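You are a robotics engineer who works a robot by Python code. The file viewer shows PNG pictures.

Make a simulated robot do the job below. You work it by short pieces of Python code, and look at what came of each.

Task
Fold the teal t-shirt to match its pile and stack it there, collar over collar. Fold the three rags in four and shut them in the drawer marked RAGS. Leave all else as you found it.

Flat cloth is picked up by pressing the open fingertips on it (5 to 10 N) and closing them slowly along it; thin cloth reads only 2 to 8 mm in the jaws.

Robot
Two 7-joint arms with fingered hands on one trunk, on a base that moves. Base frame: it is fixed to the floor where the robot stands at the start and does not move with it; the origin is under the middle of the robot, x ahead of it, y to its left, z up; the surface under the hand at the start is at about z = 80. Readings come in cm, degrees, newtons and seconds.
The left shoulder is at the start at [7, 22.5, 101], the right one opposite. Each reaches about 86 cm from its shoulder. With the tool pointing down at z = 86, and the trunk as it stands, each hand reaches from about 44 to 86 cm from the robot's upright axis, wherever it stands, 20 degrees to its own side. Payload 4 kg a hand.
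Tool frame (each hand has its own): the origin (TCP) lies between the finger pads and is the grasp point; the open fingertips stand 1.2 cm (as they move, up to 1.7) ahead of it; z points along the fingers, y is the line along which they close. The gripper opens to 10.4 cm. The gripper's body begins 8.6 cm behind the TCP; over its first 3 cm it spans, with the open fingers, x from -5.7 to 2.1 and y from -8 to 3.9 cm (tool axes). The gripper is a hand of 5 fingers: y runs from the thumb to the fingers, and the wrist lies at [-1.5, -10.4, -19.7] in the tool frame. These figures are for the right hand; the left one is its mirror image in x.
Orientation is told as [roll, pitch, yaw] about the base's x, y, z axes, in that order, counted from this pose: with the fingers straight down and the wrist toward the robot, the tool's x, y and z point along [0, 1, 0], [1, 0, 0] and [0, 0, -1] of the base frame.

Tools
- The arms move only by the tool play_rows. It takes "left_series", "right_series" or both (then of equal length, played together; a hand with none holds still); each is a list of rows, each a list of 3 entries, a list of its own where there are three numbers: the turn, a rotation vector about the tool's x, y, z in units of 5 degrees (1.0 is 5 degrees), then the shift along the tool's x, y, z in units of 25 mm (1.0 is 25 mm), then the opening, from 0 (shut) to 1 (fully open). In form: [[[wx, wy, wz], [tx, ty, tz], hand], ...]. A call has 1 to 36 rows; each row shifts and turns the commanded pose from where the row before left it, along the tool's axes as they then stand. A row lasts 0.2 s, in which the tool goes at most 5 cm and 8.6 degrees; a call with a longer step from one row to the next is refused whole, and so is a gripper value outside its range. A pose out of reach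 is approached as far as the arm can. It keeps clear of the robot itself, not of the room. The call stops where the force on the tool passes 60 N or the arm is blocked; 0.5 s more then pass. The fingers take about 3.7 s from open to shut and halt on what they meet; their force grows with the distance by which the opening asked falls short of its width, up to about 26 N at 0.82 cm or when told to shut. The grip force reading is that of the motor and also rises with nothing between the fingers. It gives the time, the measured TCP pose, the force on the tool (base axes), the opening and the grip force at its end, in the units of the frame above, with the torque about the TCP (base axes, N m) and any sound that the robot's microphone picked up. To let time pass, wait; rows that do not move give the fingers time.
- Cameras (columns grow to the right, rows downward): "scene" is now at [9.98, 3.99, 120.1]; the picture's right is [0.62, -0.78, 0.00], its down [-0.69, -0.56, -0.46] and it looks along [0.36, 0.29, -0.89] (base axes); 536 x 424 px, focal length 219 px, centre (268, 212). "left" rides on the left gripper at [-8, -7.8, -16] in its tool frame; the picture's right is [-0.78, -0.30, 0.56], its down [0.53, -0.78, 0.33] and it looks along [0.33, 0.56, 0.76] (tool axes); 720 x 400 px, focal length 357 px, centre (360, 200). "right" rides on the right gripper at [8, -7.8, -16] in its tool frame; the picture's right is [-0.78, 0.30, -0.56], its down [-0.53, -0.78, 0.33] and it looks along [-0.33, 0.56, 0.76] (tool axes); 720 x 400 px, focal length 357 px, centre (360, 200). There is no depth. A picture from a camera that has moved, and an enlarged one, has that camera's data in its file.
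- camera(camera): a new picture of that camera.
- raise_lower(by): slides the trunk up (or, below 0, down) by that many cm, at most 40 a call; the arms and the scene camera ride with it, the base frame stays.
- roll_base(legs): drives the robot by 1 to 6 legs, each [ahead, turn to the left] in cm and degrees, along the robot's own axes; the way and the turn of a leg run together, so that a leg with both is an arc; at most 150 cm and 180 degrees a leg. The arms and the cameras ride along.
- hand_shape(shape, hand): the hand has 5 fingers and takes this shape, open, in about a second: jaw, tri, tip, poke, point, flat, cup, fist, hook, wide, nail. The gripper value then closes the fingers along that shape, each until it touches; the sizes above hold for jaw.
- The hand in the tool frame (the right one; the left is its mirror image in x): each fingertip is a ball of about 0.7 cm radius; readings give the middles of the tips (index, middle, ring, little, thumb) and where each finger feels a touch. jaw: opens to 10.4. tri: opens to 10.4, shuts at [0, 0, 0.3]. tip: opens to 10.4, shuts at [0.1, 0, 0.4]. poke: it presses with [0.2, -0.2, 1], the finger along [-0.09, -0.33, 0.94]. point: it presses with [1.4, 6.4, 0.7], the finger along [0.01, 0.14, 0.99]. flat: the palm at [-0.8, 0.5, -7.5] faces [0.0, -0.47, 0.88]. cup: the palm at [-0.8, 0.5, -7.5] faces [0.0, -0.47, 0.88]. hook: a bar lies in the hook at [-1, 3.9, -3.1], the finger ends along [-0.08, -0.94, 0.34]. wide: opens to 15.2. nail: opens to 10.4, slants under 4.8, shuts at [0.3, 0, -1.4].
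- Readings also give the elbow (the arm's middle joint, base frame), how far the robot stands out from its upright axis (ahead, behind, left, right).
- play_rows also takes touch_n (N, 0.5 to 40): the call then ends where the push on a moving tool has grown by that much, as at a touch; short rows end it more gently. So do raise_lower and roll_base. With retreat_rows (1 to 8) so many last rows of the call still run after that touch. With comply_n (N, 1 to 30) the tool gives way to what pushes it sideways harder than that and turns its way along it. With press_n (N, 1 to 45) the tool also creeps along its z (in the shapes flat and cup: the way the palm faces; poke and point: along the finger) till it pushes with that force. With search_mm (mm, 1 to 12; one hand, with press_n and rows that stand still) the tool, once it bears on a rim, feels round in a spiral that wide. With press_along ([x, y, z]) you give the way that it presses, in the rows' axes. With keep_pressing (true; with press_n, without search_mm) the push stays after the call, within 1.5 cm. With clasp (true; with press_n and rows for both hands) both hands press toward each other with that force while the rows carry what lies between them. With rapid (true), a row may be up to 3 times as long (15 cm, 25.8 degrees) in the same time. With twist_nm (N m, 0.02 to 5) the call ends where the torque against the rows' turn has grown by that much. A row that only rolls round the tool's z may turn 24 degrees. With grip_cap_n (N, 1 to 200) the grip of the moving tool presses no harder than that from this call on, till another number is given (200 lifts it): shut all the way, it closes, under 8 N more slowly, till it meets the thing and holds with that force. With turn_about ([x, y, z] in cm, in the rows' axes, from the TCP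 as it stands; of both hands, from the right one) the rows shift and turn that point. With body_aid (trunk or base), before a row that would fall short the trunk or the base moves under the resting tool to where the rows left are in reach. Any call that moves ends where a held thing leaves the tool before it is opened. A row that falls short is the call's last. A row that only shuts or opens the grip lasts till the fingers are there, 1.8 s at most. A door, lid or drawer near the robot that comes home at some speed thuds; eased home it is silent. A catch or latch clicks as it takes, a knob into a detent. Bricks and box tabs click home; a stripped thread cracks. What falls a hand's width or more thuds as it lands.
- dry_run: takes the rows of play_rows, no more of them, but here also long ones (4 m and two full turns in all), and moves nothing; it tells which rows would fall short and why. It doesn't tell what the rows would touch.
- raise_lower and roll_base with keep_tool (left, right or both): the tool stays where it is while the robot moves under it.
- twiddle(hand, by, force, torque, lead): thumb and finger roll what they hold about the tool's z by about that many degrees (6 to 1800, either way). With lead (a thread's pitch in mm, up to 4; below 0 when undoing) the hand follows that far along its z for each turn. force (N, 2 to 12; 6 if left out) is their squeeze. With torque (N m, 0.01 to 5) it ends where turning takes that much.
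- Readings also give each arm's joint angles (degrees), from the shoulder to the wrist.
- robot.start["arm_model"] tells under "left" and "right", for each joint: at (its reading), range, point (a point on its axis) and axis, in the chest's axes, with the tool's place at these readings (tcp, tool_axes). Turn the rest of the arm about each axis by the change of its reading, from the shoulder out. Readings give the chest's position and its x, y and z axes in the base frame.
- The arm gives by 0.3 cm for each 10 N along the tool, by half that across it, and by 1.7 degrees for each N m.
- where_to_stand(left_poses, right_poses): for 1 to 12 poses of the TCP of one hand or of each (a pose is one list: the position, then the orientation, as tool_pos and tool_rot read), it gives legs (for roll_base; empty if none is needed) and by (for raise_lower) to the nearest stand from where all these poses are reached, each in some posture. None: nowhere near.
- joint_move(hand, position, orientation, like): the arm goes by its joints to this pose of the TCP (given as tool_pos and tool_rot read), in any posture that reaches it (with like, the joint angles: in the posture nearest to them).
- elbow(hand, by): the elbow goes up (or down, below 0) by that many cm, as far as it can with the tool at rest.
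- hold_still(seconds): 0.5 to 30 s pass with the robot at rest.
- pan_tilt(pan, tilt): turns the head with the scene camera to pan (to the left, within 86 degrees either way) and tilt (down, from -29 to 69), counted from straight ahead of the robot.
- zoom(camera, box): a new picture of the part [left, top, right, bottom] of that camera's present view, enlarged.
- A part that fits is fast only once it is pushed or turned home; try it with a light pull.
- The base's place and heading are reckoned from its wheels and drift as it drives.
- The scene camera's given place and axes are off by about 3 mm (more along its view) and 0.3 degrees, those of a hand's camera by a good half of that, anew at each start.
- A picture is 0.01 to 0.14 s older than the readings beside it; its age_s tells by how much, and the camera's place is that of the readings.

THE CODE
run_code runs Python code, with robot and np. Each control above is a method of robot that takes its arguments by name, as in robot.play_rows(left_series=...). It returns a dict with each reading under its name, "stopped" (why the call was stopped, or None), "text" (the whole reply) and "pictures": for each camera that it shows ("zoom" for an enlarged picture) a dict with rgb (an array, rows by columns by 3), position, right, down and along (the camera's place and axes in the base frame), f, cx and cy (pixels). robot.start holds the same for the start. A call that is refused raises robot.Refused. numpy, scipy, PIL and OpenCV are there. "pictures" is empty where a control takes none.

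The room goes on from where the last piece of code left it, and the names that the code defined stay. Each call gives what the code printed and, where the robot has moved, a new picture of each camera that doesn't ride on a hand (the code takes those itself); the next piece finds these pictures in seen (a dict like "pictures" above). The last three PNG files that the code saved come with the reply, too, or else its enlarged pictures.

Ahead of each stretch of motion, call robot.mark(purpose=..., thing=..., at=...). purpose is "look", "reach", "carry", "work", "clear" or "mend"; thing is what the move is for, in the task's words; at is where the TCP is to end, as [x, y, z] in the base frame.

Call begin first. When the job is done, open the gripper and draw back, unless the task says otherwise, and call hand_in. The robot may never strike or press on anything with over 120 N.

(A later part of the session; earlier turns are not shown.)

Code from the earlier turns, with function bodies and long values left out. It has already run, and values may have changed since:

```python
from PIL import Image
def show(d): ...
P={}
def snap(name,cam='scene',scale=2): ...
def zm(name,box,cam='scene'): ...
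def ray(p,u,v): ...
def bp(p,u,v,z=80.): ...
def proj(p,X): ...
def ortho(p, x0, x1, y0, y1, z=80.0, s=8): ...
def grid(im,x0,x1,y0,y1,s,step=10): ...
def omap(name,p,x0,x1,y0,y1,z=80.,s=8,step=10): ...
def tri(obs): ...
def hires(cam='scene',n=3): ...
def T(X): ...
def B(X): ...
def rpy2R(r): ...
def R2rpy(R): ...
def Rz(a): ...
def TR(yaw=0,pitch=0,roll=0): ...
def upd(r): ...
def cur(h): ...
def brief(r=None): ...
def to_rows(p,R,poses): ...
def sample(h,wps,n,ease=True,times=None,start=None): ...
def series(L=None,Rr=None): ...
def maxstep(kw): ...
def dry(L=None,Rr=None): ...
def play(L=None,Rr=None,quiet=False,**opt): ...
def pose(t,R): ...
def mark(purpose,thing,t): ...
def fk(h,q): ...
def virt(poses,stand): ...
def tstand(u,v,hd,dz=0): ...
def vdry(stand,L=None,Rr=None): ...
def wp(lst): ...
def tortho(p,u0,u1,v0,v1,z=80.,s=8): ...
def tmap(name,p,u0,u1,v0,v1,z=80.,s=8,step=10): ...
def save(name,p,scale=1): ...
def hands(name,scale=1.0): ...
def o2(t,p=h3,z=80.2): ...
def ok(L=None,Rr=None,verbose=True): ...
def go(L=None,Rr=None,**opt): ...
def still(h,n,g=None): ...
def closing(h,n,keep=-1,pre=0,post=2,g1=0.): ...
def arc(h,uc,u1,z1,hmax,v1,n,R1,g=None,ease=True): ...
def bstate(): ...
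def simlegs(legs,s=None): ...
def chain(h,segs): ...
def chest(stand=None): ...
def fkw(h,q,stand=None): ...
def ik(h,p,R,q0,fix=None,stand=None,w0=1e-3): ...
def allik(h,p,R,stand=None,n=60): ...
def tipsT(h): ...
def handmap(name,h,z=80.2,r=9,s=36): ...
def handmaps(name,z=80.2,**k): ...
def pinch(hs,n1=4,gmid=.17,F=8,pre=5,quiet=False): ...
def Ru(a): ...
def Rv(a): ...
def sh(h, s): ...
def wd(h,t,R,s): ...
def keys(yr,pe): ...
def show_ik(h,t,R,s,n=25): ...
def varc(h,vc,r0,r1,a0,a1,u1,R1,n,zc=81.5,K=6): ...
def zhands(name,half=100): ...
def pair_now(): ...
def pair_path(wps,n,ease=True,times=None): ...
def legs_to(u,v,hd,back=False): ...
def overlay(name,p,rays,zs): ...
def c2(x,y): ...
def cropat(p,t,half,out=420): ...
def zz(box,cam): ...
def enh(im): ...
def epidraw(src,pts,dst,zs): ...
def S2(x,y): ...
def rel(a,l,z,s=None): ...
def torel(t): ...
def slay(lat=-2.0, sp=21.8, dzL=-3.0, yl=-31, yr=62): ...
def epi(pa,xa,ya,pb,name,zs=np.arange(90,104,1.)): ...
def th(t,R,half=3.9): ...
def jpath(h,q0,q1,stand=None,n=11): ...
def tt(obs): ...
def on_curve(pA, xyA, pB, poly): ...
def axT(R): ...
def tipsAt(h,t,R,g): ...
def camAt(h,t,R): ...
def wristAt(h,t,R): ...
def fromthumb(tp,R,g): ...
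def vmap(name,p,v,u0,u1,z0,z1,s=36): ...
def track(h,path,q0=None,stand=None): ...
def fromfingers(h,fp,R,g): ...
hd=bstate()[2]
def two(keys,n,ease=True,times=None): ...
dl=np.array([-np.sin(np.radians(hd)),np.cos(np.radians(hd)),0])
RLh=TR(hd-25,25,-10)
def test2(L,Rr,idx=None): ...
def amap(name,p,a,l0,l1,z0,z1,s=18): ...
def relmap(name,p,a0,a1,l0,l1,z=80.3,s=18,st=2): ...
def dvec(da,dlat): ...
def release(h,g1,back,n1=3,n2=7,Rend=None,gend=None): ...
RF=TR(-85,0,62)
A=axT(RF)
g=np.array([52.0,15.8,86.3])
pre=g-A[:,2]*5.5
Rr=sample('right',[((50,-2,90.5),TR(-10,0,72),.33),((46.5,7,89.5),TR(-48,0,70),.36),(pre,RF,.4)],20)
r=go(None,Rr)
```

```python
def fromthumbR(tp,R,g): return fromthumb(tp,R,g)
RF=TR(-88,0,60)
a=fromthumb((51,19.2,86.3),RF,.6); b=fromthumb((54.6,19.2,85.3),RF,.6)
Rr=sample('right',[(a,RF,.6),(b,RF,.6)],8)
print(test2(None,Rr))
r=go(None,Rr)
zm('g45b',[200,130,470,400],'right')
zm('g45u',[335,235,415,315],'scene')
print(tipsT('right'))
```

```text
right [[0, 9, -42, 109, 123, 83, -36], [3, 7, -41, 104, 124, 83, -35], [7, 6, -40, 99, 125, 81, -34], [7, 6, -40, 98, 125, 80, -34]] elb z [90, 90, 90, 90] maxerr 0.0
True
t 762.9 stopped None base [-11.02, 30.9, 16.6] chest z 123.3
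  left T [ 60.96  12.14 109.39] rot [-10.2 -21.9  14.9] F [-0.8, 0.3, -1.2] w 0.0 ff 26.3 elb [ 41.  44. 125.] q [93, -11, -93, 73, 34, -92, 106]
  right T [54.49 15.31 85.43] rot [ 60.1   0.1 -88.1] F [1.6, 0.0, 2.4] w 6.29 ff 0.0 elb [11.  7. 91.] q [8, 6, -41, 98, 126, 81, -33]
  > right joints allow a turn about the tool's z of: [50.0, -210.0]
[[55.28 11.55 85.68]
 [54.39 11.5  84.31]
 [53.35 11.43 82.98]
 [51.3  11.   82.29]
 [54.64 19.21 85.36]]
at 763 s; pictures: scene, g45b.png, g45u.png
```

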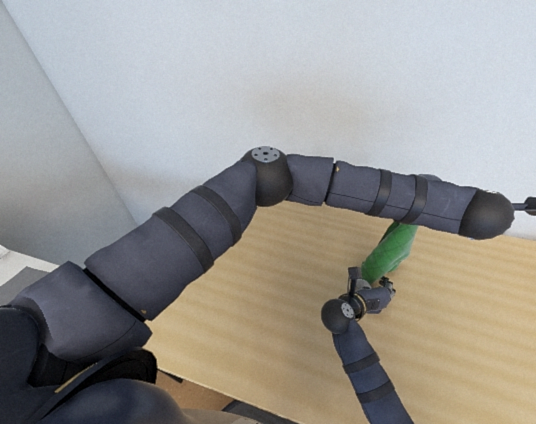

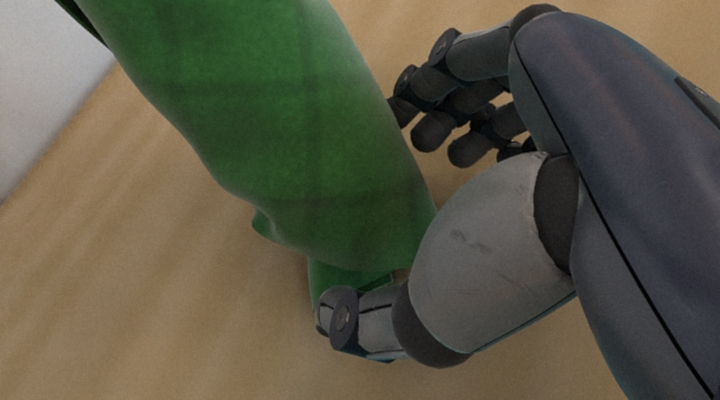

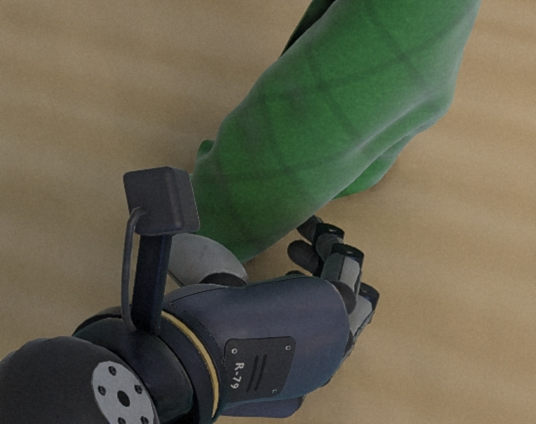

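```python
for a,b in [((222,258),(305,200)),((212,170),(292,88)),((185,255),(218,185)),((310,262),(398,190)),((193,272),(252,222)),((254,342),(318,320))]:
    print(a,tt([(P['g44b'],*a),(P['g45b'],*b)]))
hem=[(110,50),(170,125),(218,185),(255,205),(272,230),(305,256),(360,270),(412,268)]
for xy in [(60,130),(130,195),(165,245),(215,288),(245,303),(280,310),(315,308)]: print('hem',xy,on_curve(P['g44b'],xy,P['g45b'],hem))
Image.fromarray(np.hstack([P['g44b']['rgb'][:,:460],P['g45b']['rgb'][:,60:520]])).resize((1840,800)).save('cmp1.png')
```

```text
(222, 258) (array([55.49, 16.84, 88.05]), [array([-0.1, -0.7]), array([0.3, 1. ])])
(212, 170) (array([55.94, 14.09, 90.52]), [array([0.7, 1.2]), array([-0.8, -1.6])])
(185, 255) (array([61.29, 16.16, 86.21]), [array([-5.9, -8.3]), array([ 7.8, 10.4])])
(310, 262) (array([54.23, 14.67, 84.69]), [array([-2.1, -7.1]), array([3.2, 8.9])])
(193, 272) (array([58.83, 17.26, 86.5 ]), [array([-0.2, -1.2]), array([0.4, 1.5])])
(254, 342) (array([58.69, 18.59, 80.68]), [array([-0.5,  2.7]), array([ 0.5, -3.4])])
hem (60, 130) (np.float64(41.2), array([59.3 , 15.77, 94.71]), array([110.,  50.]))
hem (130, 195) (np.float64(0.7000000000000001), array([60.82, 15.68, 90.36]), array([170., 125.]))
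hem (165, 245) (np.float64(0.2), array([58.27, 17.16, 88.94]), array([224., 188.]))
hem (215, 288) (np.float64(0.4), array([56.76, 17.75, 86.49]), array([289., 243.]))
hem (245, 303) (np.float64(0.1), array([55.61, 17.79, 85.5 ]), array([329., 262.]))
hem (280, 310) (np.float64(0.1), array([53.62, 17.62, 85.32]), array([381., 269.]))
hem (315, 308) (np.float64(0.1), array([58.13, 15.2 , 78.08]), array([381., 269.]))
at 763 s; pictures: cmp1.png
```

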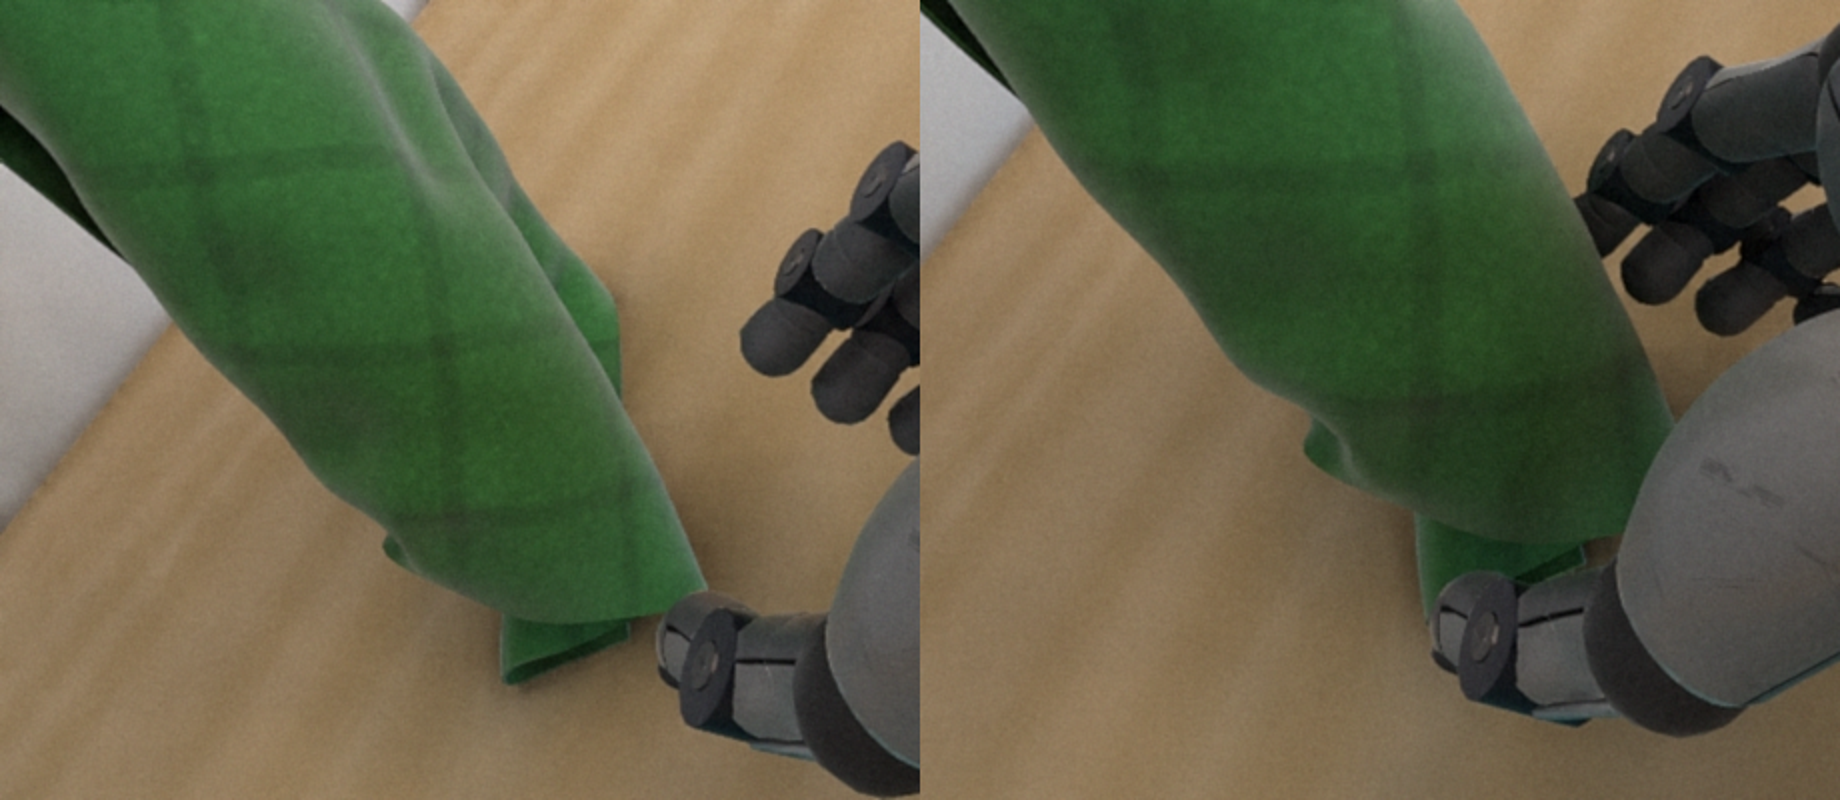

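```python
mark('mend','green rag',(54,-6,84))
Rr=chain('right',[([((55.2,15.2,86.6),RF,.45)],3),([((55.3,15.2,86.6),RF,.1)],7)]); Rr+=[(Rr[-1][0],Rr[-1][1],0.)]*2
r=go(None,Rr)
zm('g46b',[200,130,470,400],'right')
zm('g46u',[335,235,415,315],'scene')
```

```text
t 766.4 stopped None base [-11.02, 30.9, 16.6] chest z 123.3
  left T [ 60.97  12.14 109.39] rot [-10.2 -21.9  14.9] F [-0.3, 0.4, -1.3] w 0.0 ff 26.0 elb [ 41.  44. 125.] q [93, -11, -93, 73, 34, -92, 106]
  right T [55.26 15.19 86.55] rot [ 59.8  -0.3 -88.1] F [0.5, 1.2, 0.7] w 0.8 ff 25.8 elb [12.  7. 91.] q [9, 6, -40, 98, 127, 82, -36]
  > left_mean force: [-0.5, 0.37, -1.17]
  > right_mean force: [0.52, 1.2, 0.66]
  > right joints allow a turn about the tool's z of: [40.0, -210.0]
at 767 s; pictures: scene, g46b.png, g46u.png
```

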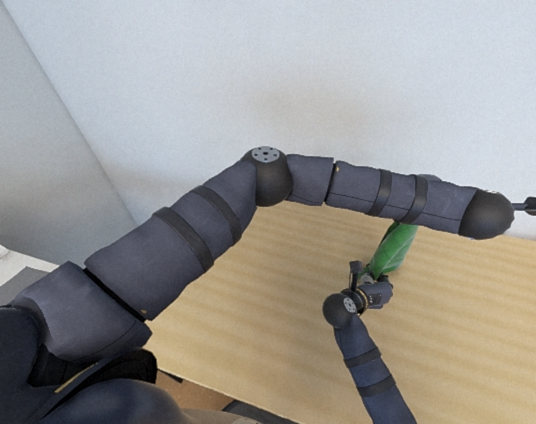

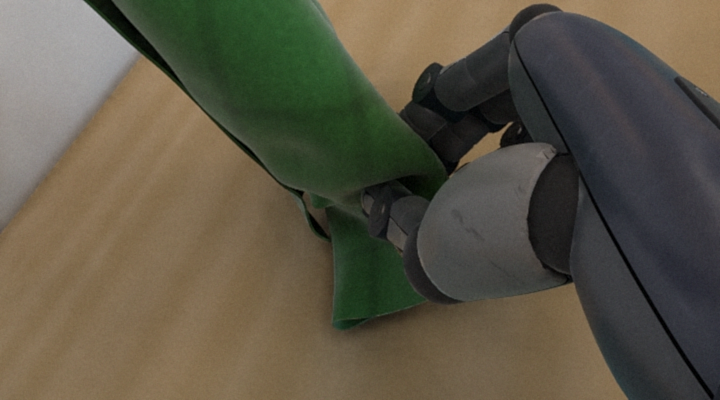

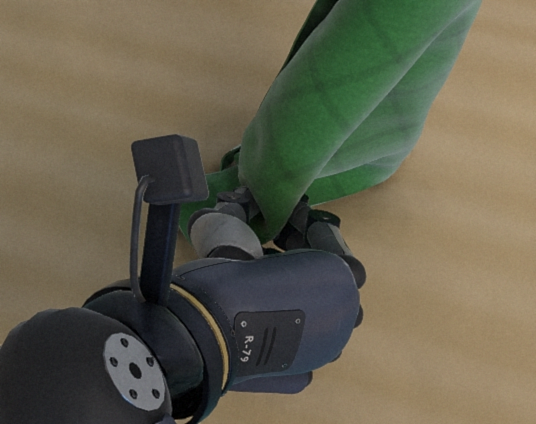

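```python
dt=dl*0.96+np.array([0,0,0.27])
L,Rr=two([((57,16,99),(0.3,0.25,0.92),23.8,TR(5,23,-10),TR(-45,0,72)),((56,20,102),(0.15,0.62,0.77),24,TR(-8,24,-10),TR(8,0,76)),((54,25,106),(0.1,0.88,0.46),24.5,TR(-20,25,-10),TR(12,12,42)),(rel(52,-2,108.5),dt,25,RLh,TR(hd+10,22,12))],32)
print(test2(L,Rr))
r=go(L,Rr)
r=robot.hold_still(seconds=0.6); upd(r)
hands('g47')
zm('g47s',[260,150,460,330],'scene')
```

```text
left [[94, 4, -94, 92, 33, -88, 104], [96, 25, -94, 113, 32, -78, 98], [97, 54, -95, 129, 37, -52, 80], [99, 61, -97, 129, 44, -41, 69]] elb z [125, 126, 125, 125] maxerr 0.0
right [[3, 36, -39, 110, 142, 40, -28], [29, 50, -50, 84, 148, -32, -18], [58, 64, -69, 116, 68, -29, 46], [58, 59, -64, 131, 30, -59, 69]] elb z [95, 104, 115, 114] maxerr 0.03
True
t 773.7 stopped None base [-11.02, 30.9, 16.6] chest z 123.23
  left T [ 53.46  38.57 111.99] rot [ -9.6 -24.9 -29.7] F [0.4, -0.5, -0.7] w 0.0 ff 26.0 elb [ 30.  81. 126.] q [98, 60, -95, 129, 45, -43, 68]
  right T [ 51.57  14.68 105.09] rot [ 12.2 -21.7   5.7] F [1.7, 0.5, -0.5] w 0.08 ff 26.1 elb [ 20. -19. 114.] q [57, 58, -62, 131, 31, -60, 68]
  > left joints allow a turn about the tool's z of: [20.0, -120.0]
  > right joints allow a turn about the tool's z of: [100.0, -40.0]
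at 774 s; pictures: scene, g47.png, g47s.png
```

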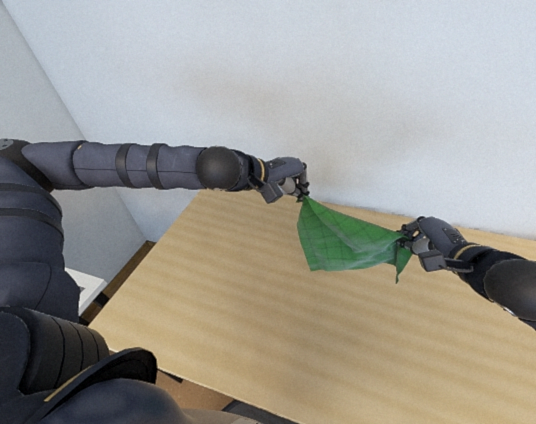

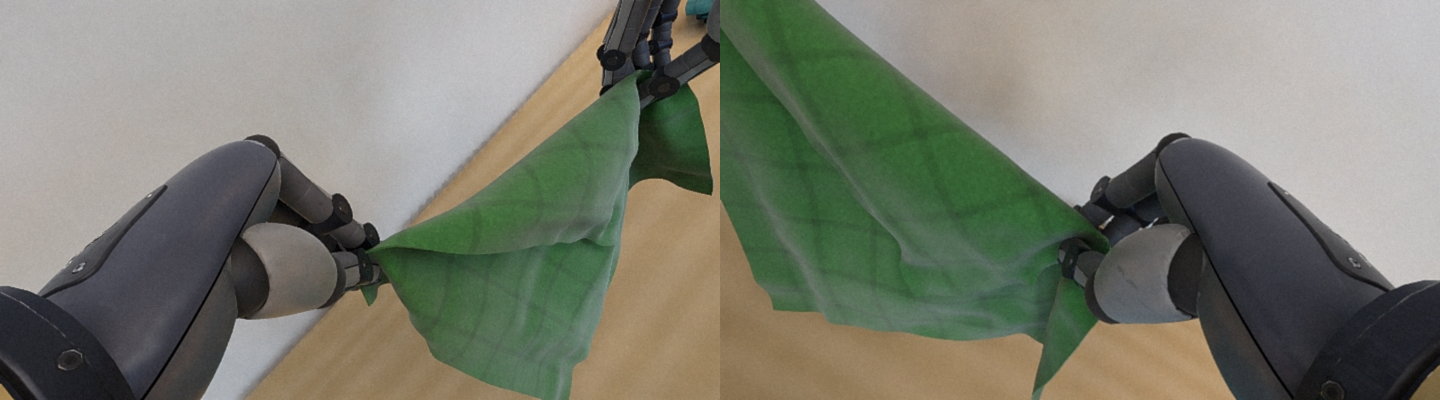

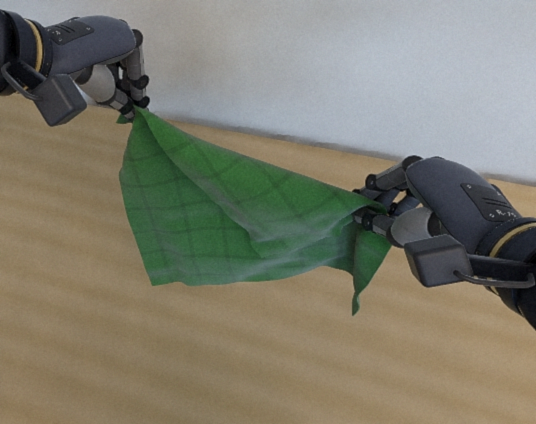

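```python
def two2(kL,kR,n,times):
    return sample('left',kL,n,times=times),sample('right',kR,n,times=times)
RLa=TR(hd-22,22,-8); RRa=TR(hd+10,25,10)
L,Rr=two2([(rel(54,10.5,106.5),RLa,0),(rel(60,10.5,101.5),RLa,0),(rel(70,10,93.5),RLa,0),(rel(75,9.5,90),RLa,0)],
          [(rel(53,-13.5,99.5),RRa,0),(rel(57,-13.4,94.5),RRa,0),(rel(63.5,-13,86.5),RRa,0),(rel(67,-12.8,83.3),RRa,0)],20,[1.3,2.8,5.3,6.5])
print([np.linalg.norm(a[0]-b[0]).round(1) for a,b in zip(L,Rr)][::3])
mark('mend','green rag',rel(67,-12.8,83.3))
print(test2(L,Rr))
r=go(L,Rr)
hands('g48')
zm('g48s',[270,170,430,320],'scene')
relmap('g48m',P['g48s'],40,80,-24,20,81,16)
```

```text
[np.float64(24.9), np.float64(25.0), np.float64(25.1), np.float64(25.1), np.float64(25.0), np.float64(24.8), np.float64(24.6)]
left [[90, 56, -98, 123, 35, -43, 73], [83, 47, -100, 102, 31, -31, 70], [80, 33, -104, 75, 35, -16, 66], [81, 25, -112, 61, 42, -7, 65]] elb z [123, 120, 117, 117] maxerr 0.01
right [[47, 55, -65, 126, 13, -54, 72], [45, 47, -67, 109, 7, -43, 71], [44, 38, -68, 89, 4, -32, 70], [45, 34, -69, 80, 4, -27, 70]] elb z [109, 106, 104, 103] maxerr 0.0
True
t 778.9 stopped None base [-11.02, 30.9, 16.6] chest z 123.27
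  left T [76.35 36.15 90.11] rot [ -8.2 -21.9 -26.6] F [-0.8, -1.0, -0.2] w 0.0 ff 26.4 elb [ 41.  64. 118.] q [81, 25, -112, 61, 43, -7, 64]
  right T [66.8  14.47 83.46] rot [  9.6 -25.2   5.5] F [0.8, 0.7, 1.3] w 0.08 ff 26.4 elb [ 25.  -9. 104.] q [45, 34, -68, 80, 4, -27, 70]
  > left joints allow a turn about the tool's z of: [50.0, -110.0]
  > right joints allow a turn about the tool's z of: [170.0, -120.0]
at 779 s; pictures: scene, g48.png, g48s.png, g48m.png
```

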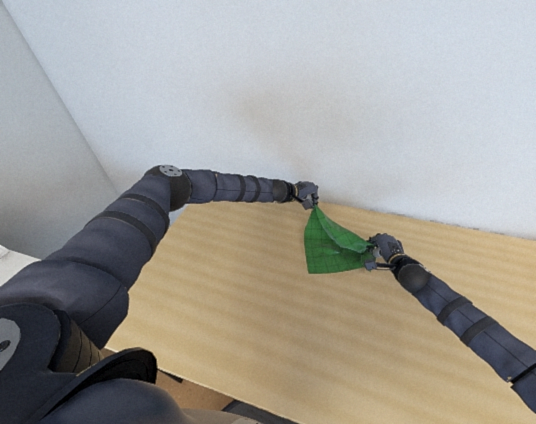

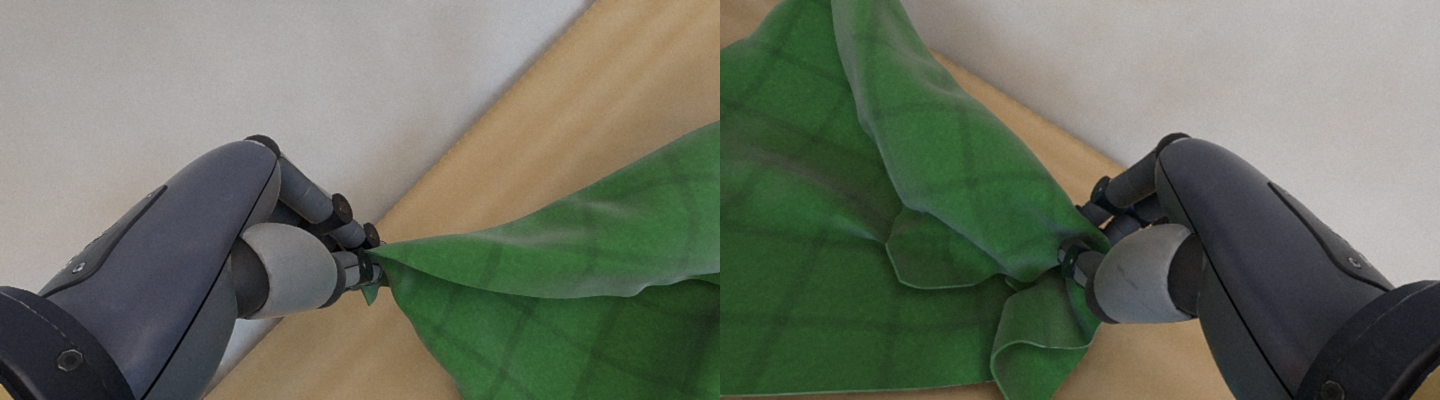

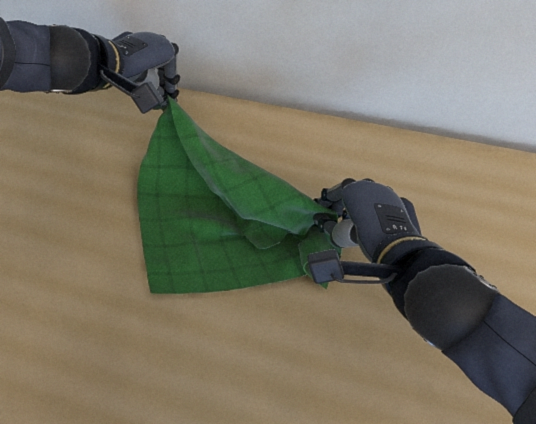

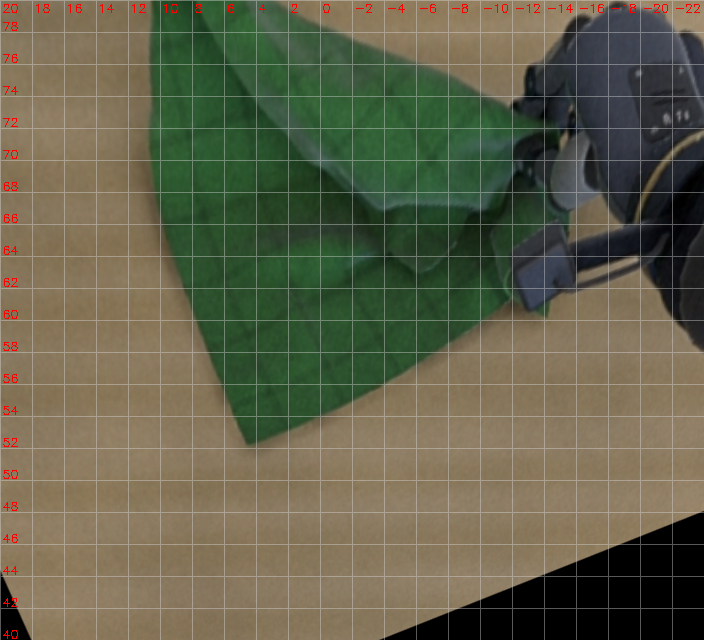

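```python
p,R=cur('right'); t=T(p)
mark('mend','green rag',rel(56,-7,87))
Rr=chain('right',[([(t+[0,-.3,.8],R,.25)],4),([(t+[-1,-2,5],R,.28),(rel(56,-9,88.5),TR(hd+12,42,3),.26)],10)])
print(test2(None,Rr))
r=go(None,Rr)
zm('g49b',[180,110,460,370],'right')
zm('g49u',[315,215,395,285],'scene')
relmap('g49m',P['g49u'],54,78,-20,6,81,26)
```

```text
right [[46, 35, -69, 81, 5, -28, 69], [46, 41, -67, 92, 4, -32, 70], [34, 41, -60, 100, -16, -36, 77], [22, 36, -58, 109, -37, -43, 81]] elb z [104, 105, 102, 98] maxerr 0.01
True
t 782.3 stopped None base [-11.02, 30.9, 16.6] chest z 123.28
  left T [76.39 36.15 90.06] rot [ -8.2 -21.9 -26.6] F [-0.1, 0.3, -0.6] w 0.0 ff 26.2 elb [ 41.  64. 118.] q [81, 25, -112, 61, 43, -7, 64]
  right T [55.96 19.4  88.51] rot [  3.  -42.2   7.3] F [1.9, 1.9, 0.8] w 2.59 ff 0.1 elb [16. -9. 98.] q [22, 36, -58, 109, -38, -43, 82]
  > right joints allow a turn about the tool's z of: [100.0, -310.0]
at 782 s; pictures: scene, g49b.png, g49u.png, g49m.png
```

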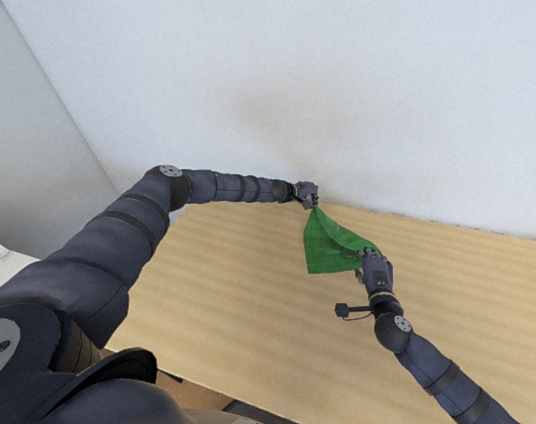

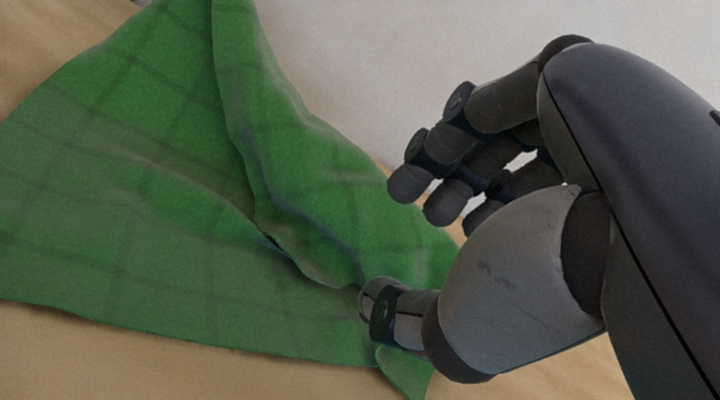

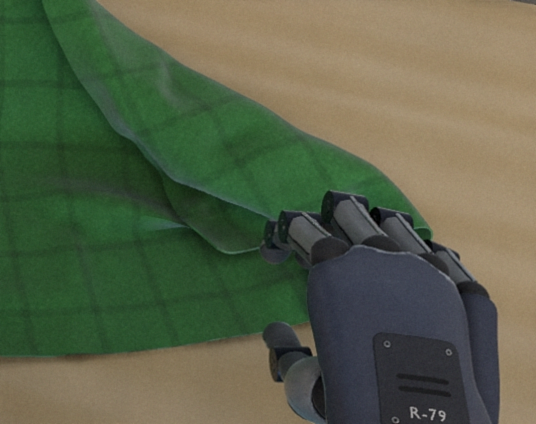

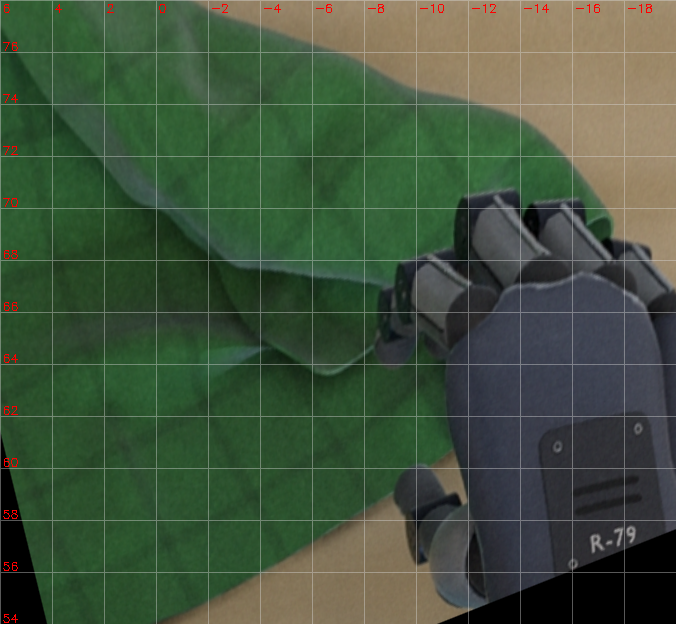

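```python
zm('g49c',[235,215,345,315],'right')
zm('g49v',[338,238,368,262],'scene')
Image.fromarray(P['g48R']['rgb'][170:320,130:370]).resize((960,600),Image.BICUBIC).save('cmp1.png')
```

```text
at 785 s; pictures: g49c.png, g49v.png, cmp1.png
```

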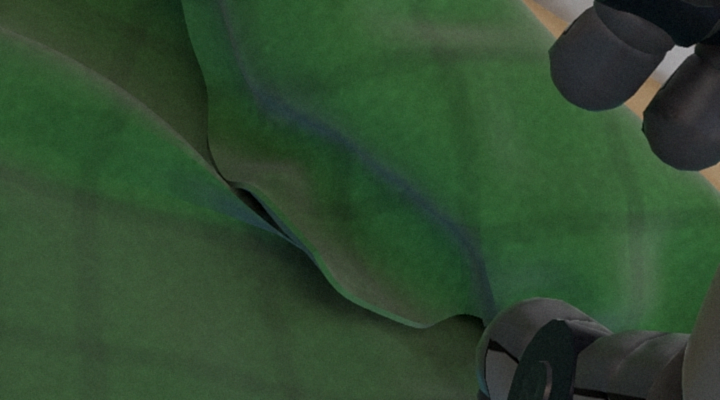

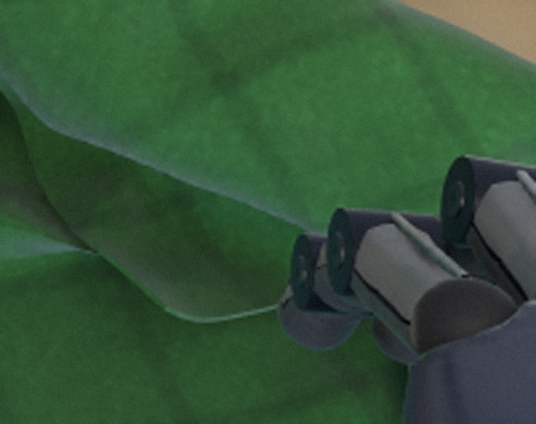

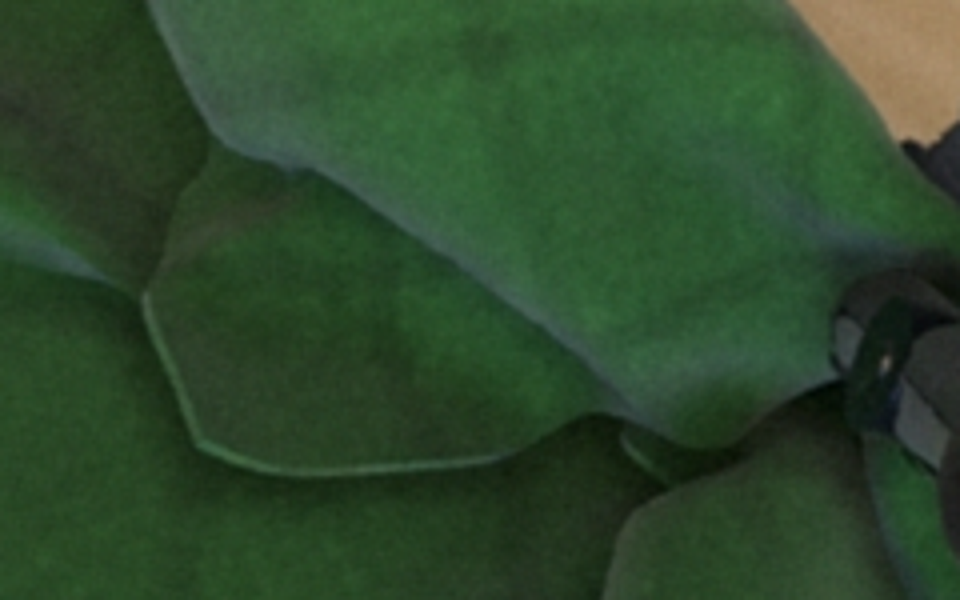

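```python
print('apex',tt([(P['g49v'],166,308),(P['g48R'],180,281)]))
hemc=[(185,20),(205,100),(210,165),(228,185),(250,187),(290,235),(335,288),(380,315),(420,328),(465,316),(485,320)]
for xy in [(45,200),(90,248),(130,280),(166,308),(205,320),(245,315),(278,307)]: print(xy,on_curve(P['g49v'],xy,P['g49c'],hemc))
for xy in [(166.5,244),(180,281),(205,288),(255,284)]: print(xy,on_curve(P['g48R'],xy,P['g49c'],hemc))
ridge=[(225,20),(262,100),(340,145),(410,192),(470,245),(488,310)]
for xy in [(55,130),(180,182),(300,225)]: print('ridge',xy,on_curve(P['g49v'],xy,P['g49c'],ridge))
```

```text
apex (array([63.72, 21.44, 80.42]), [array([-1.9, 24.2]), array([  5.8, -10.1])])
(45, 200) (np.float64(0.30000000000000004), array([66.15, 24.25, 80.94]), array([207., 130.]))
(90, 248) (np.float64(0.30000000000000004), array([65.37, 23.15, 80.61]), array([235., 186.]))
(130, 280) (np.float64(0.9), array([64.38, 22.36, 81.08]), array([269., 210.]))
(166, 308) (np.float64(0.4), array([63.89, 21.56, 81.04]), array([298., 245.]))
(205, 320) (np.float64(0.5), array([64.22, 20.62, 80.53]), array([328., 280.]))
(245, 315) (np.float64(0.30000000000000004), array([65.04, 19.67, 79.98]), array([360., 303.]))
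(278, 307) (np.float64(0.5), array([65.78, 18.89, 79.6 ]), array([387., 317.]))
(166.5, 244) (np.float64(0.30000000000000004), array([63.56, 22.66, 81.62]), array([261., 201.]))
(180, 281) (np.float64(0.6000000000000001), array([62.07, 21.04, 81.81]), array([323., 274.]))
(205, 288) (np.float64(0.30000000000000004), array([62.71, 20.09, 81.33]), array([359., 303.]))
(255, 284) (np.float64(0.2), array([65.47, 18.31, 79.94]), array([417., 327.]))
ridge (55, 130) (np.float64(0.7000000000000001), array([67.13, 24.39, 82.21]), array([245.,  63.]))
ridge (180, 182) (np.float64(1.5), array([66.66, 21.62, 81.98]), array([345., 149.]))
ridge (300, 225) (np.float64(0.30000000000000004), array([66.29, 19.04, 81.92]), array([444., 222.]))
at 785 s; pictures: none, as the robot has not moved
```

```python
RJ=TR(0,0.5,0); gj=np.array([63.6,21.6,82.3])
mark('reach','green rag',gj)
Rr=sample('right',[((61.5,21,87),TR(3,15,1),.4),(gj+[0,0,2],RJ,.42),(gj,RJ,.42)],12)
print(test2(None,Rr),camAt('right',gj,RJ))
r=go(None,Rr,quiet=True)
r=play(None,still('right',4),press_n=6,keep_pressing=True)
zm('g50b',[260,170,440,350],'right')
print(tipsT('right'))
```

```text
right [[34, 33, -62, 105, -12, -53, 69], [44, 26, -63, 95, 8, -62, 59], [50, 18, -63, 79, 22, -67, 51], [49, 17, -63, 76, 22, -65, 51]] elb z [100, 101, 103, 102] maxerr 0.01
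True [55.66 29.6  98.23]
t 788.6 stopped None base [-11.02, 30.9, 16.6] chest z 123.26
  left T [76.37 36.16 90.06] rot [ -8.2 -21.9 -26.6] F [-0.5, 0.0, -0.6] w 0.0 ff 26.0 elb [ 41.  64. 118.] q [81, 25, -112, 61, 43, -7, 64]
  right T [63.59 21.68 81.6 ] rot [ 0.1 -0.4 -0.1] F [0.2, 1.4, 2.1] w 4.18 ff 0.0 elb [ 30.  -0. 103.] q [49, 17, -64, 75, 21, -64, 51]
  > left_mean force: [-0.53, 0.22, -0.7]
  > right_mean force: [0.53, 1.86, 1.32]
  > right_still pressing with: 6
  > right joints allow a turn about the tool's z of: [80.0, -90.0]
[[66.54 22.28 81.23]
 [66.49 20.55 81.24]
 [66.57 18.87 81.52]
 [66.72 17.32 82.7 ]
 [60.69 21.76 81.28]]
at 789 s; pictures: scene, g50b.png
```

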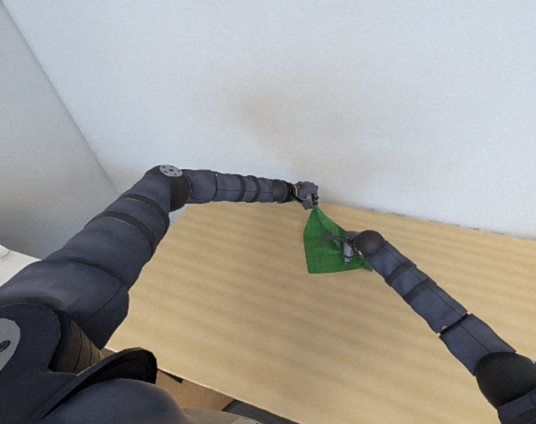

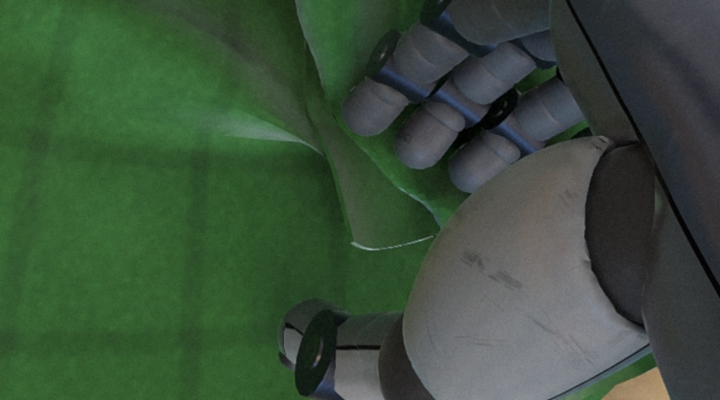

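```python
print(T(bp(P['g50b'],353,242,81.0)),T(bp(P['g50b'],353,242,81.8)))
r=play(None,closing('right',4,keep=0.9,post=1,g1=.2),press_n=5,keep_pressing=True)
zm('g51b',[260,170,440,350],'right')
print(tipsT('right'))
```

```text
[62.95 21.39 81.  ] [62.6  21.79 81.8 ]
t 790.2 stopped None base [-11.02, 30.9, 16.6] chest z 123.26
  left T [76.36 36.17 90.09] rot [ -8.2 -21.9 -26.6] F [-0.5, 0.2, -0.9] w 0.0 ff 26.0 elb [ 41.  64. 118.] q [81, 25, -112, 61, 43, -7, 64]
  right T [65.51 21.6  81.31] rot [ 0.2 -0.5 -0.1] F [1.2, 0.5, 2.8] w 1.52 ff 8.5 elb [ 31.   1. 103.] q [50, 15, -63, 69, 22, -61, 49]
  > right_still pressing with: 5
  > right joints allow a turn about the tool's z of: [70.0, -80.0]
[[66.64 22.2  81.02]
 [66.79 20.48 81.15]
 [66.9  18.86 81.35]
 [67.11 17.35 82.47]
 [65.67 21.73 81.54]]
at 790 s; pictures: scene, g51b.png
```

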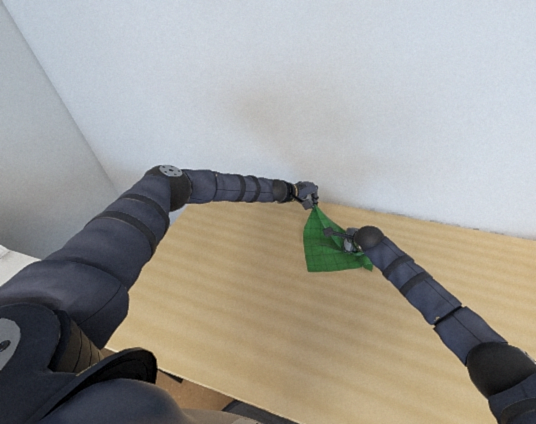

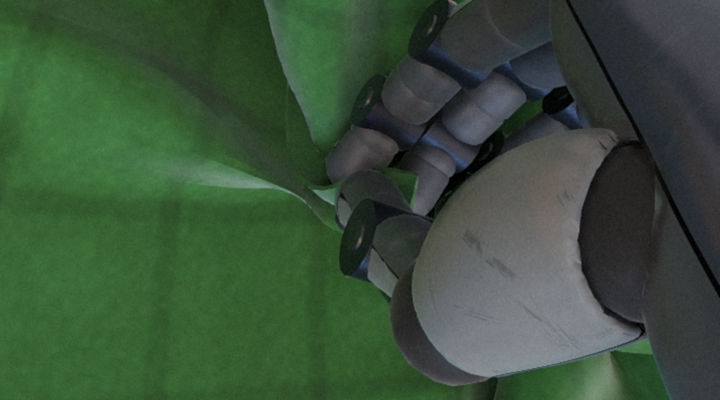

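```python
r=play(None,closing('right',2,keep=0.3,post=1,g1=0.),press_n=3,quiet=True)
mark('work','green rag',rel(76,-13,88))
Rr=sample('right',[((66,21,84.5),TR(0,5,1),0),((68,19,88),TR(0,14,3),0)],7)
r=go(None,Rr)
zm('g52b',[200,130,480,400],'right')
zm('g52s',[280,180,420,310],'scene')
```

```text
t 793.9 stopped None base [-11.02, 30.9, 16.6] chest z 123.26
  left T [76.38 36.18 90.05] rot [ -8.2 -21.9 -26.6] F [-0.8, -0.2, -1.1] w 0.0 ff 26.0 elb [ 41.  64. 118.] q [81, 25, -112, 61, 43, -7, 64]
  right T [67.99 19.07 87.85] rot [  3.1 -13.5  -0.2] F [0.8, 0.8, -0.1] w 0.0 ff 26.4 elb [ 29.  -3. 104.] q [49, 22, -60, 80, 15, -56, 53]
  > right joints allow a turn about the tool's z of: [100.0, -100.0]
at 794 s; pictures: scene, g52b.png, g52s.png
```

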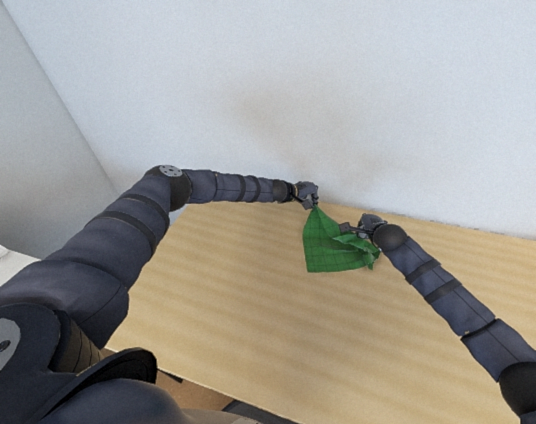

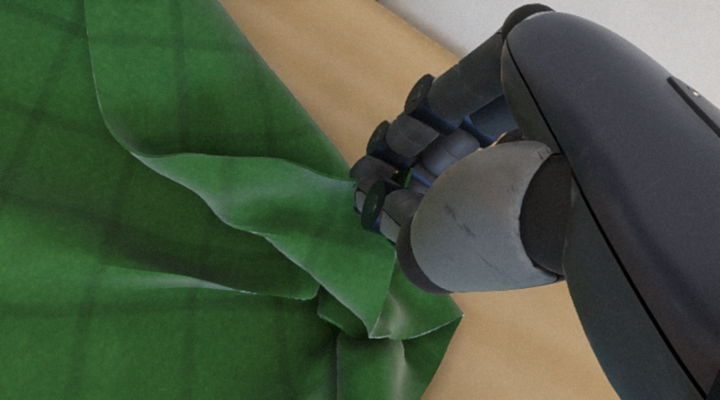

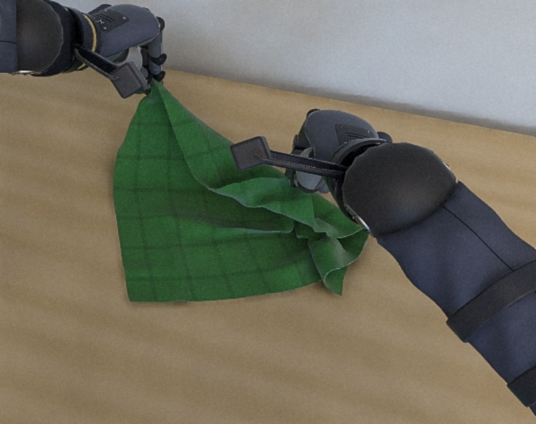

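```python
zm('g52c',[270,210,420,380],'right')
zm('g52u',[325,215,390,280],'scene')
zm('g52a',[480,120,720,400],'left')
```

```text
at 794 s; pictures: g52c.png, g52u.png, g52a.png
```

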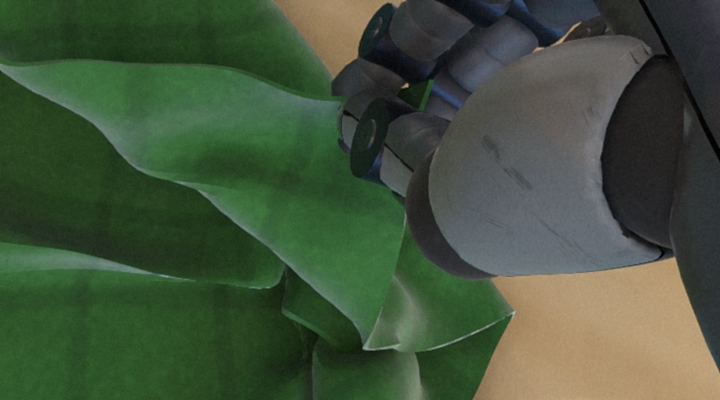

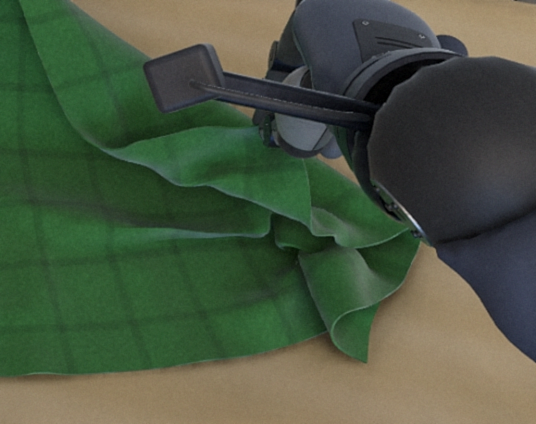

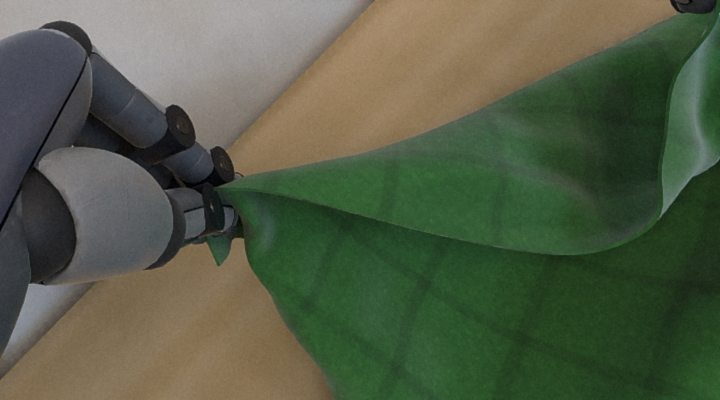

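```python
RLh=TR(hd-24,24,-8); RRh=TR(hd+8,24,12)
L,Rr=two([(rel(69,-3,96),dvec(6,24)+[0,0,1],23.5,RLh,TR(hd+6,20,8)),(rel(60,-4.5,106),dvec(1.5,24),24.6,RLh,RRh),(rel(47,-5,112),dl,25.0,RLh,RRh)],20)
mark('work','green rag',rel(47,-17.5,112))
print(test2(L,Rr))
r=go(L,Rr)
r=robot.hold_still(seconds=0.8); brief(r)
hands('g53')
zm('g53s',[280,150,480,340],'scene')
amap('g53m',P['g53s'],47.3,-24,14,80,116)
```

```text
left [[85, 33, -106, 77, 39, -16, 65], [92, 45, -102, 106, 36, -33, 70], [99, 54, -98, 130, 38, -48, 77], [101, 57, -97, 139, 39, -55, 80]] elb z [120, 123, 126, 126] maxerr 0.0
right [[48, 37, -54, 97, 23, -53, 51], [49, 49, -48, 114, 33, -57, 52], [49, 60, -43, 134, 39, -66, 60], [49, 65, -40, 143, 42, -69, 64]] elb z [105, 109, 112, 114] maxerr 0.0
True
t 798.5 stopped None base [-11.02, 30.9, 16.6] chest z 123.21
  left T [ 48.17  36.42 111.88] rot [ -8.  -24.1 -28.4] F [1.9, -1.6, -1.7] w 0.0 ff 25.3 elb [ 31.  79. 126.] q [99, 57, -95, 140, 39, -56, 80]
  right T [ 46.24  11.61 111.89] rot [ 11.9 -24.4   3.5] F [0.1, 4.0, 0.4] w 0.0 ff 26.0 elb [ 15. -21. 115.] q [49, 66, -41, 143, 41, -68, 65]
  > left joints allow a turn about the tool's z of: [30.0, -100.0]
  > right joints allow a turn about the tool's z of: [0.0, -240.0]
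t 799.3 stopped None base [-11.02, 30.9, 16.6] chest z 123.21
  left T [ 48.15  36.42 111.88] rot [ -8.  -24.  -28.4] F [2.2, -1.7, -1.6] w 0.0 ff 25.9 elb [ 31.  79. 126.] q [99, 57, -95, 140, 39, -56, 80]
  right T [ 46.22  11.6  111.9 ] rot [ 11.9 -24.3   3.5] F [0.0, 4.0, 0.5] w 0.0 ff 26.1 elb [ 15. -21. 115.] q [49, 66, -41, 143, 41, -68, 65]
  > left_mean force: [2.24, -1.67, -1.75]
  > right_mean force: [0.06, 4.0, 0.45]
at 800 s; pictures: scene, g53.png, g53s.png, g53m.png
```

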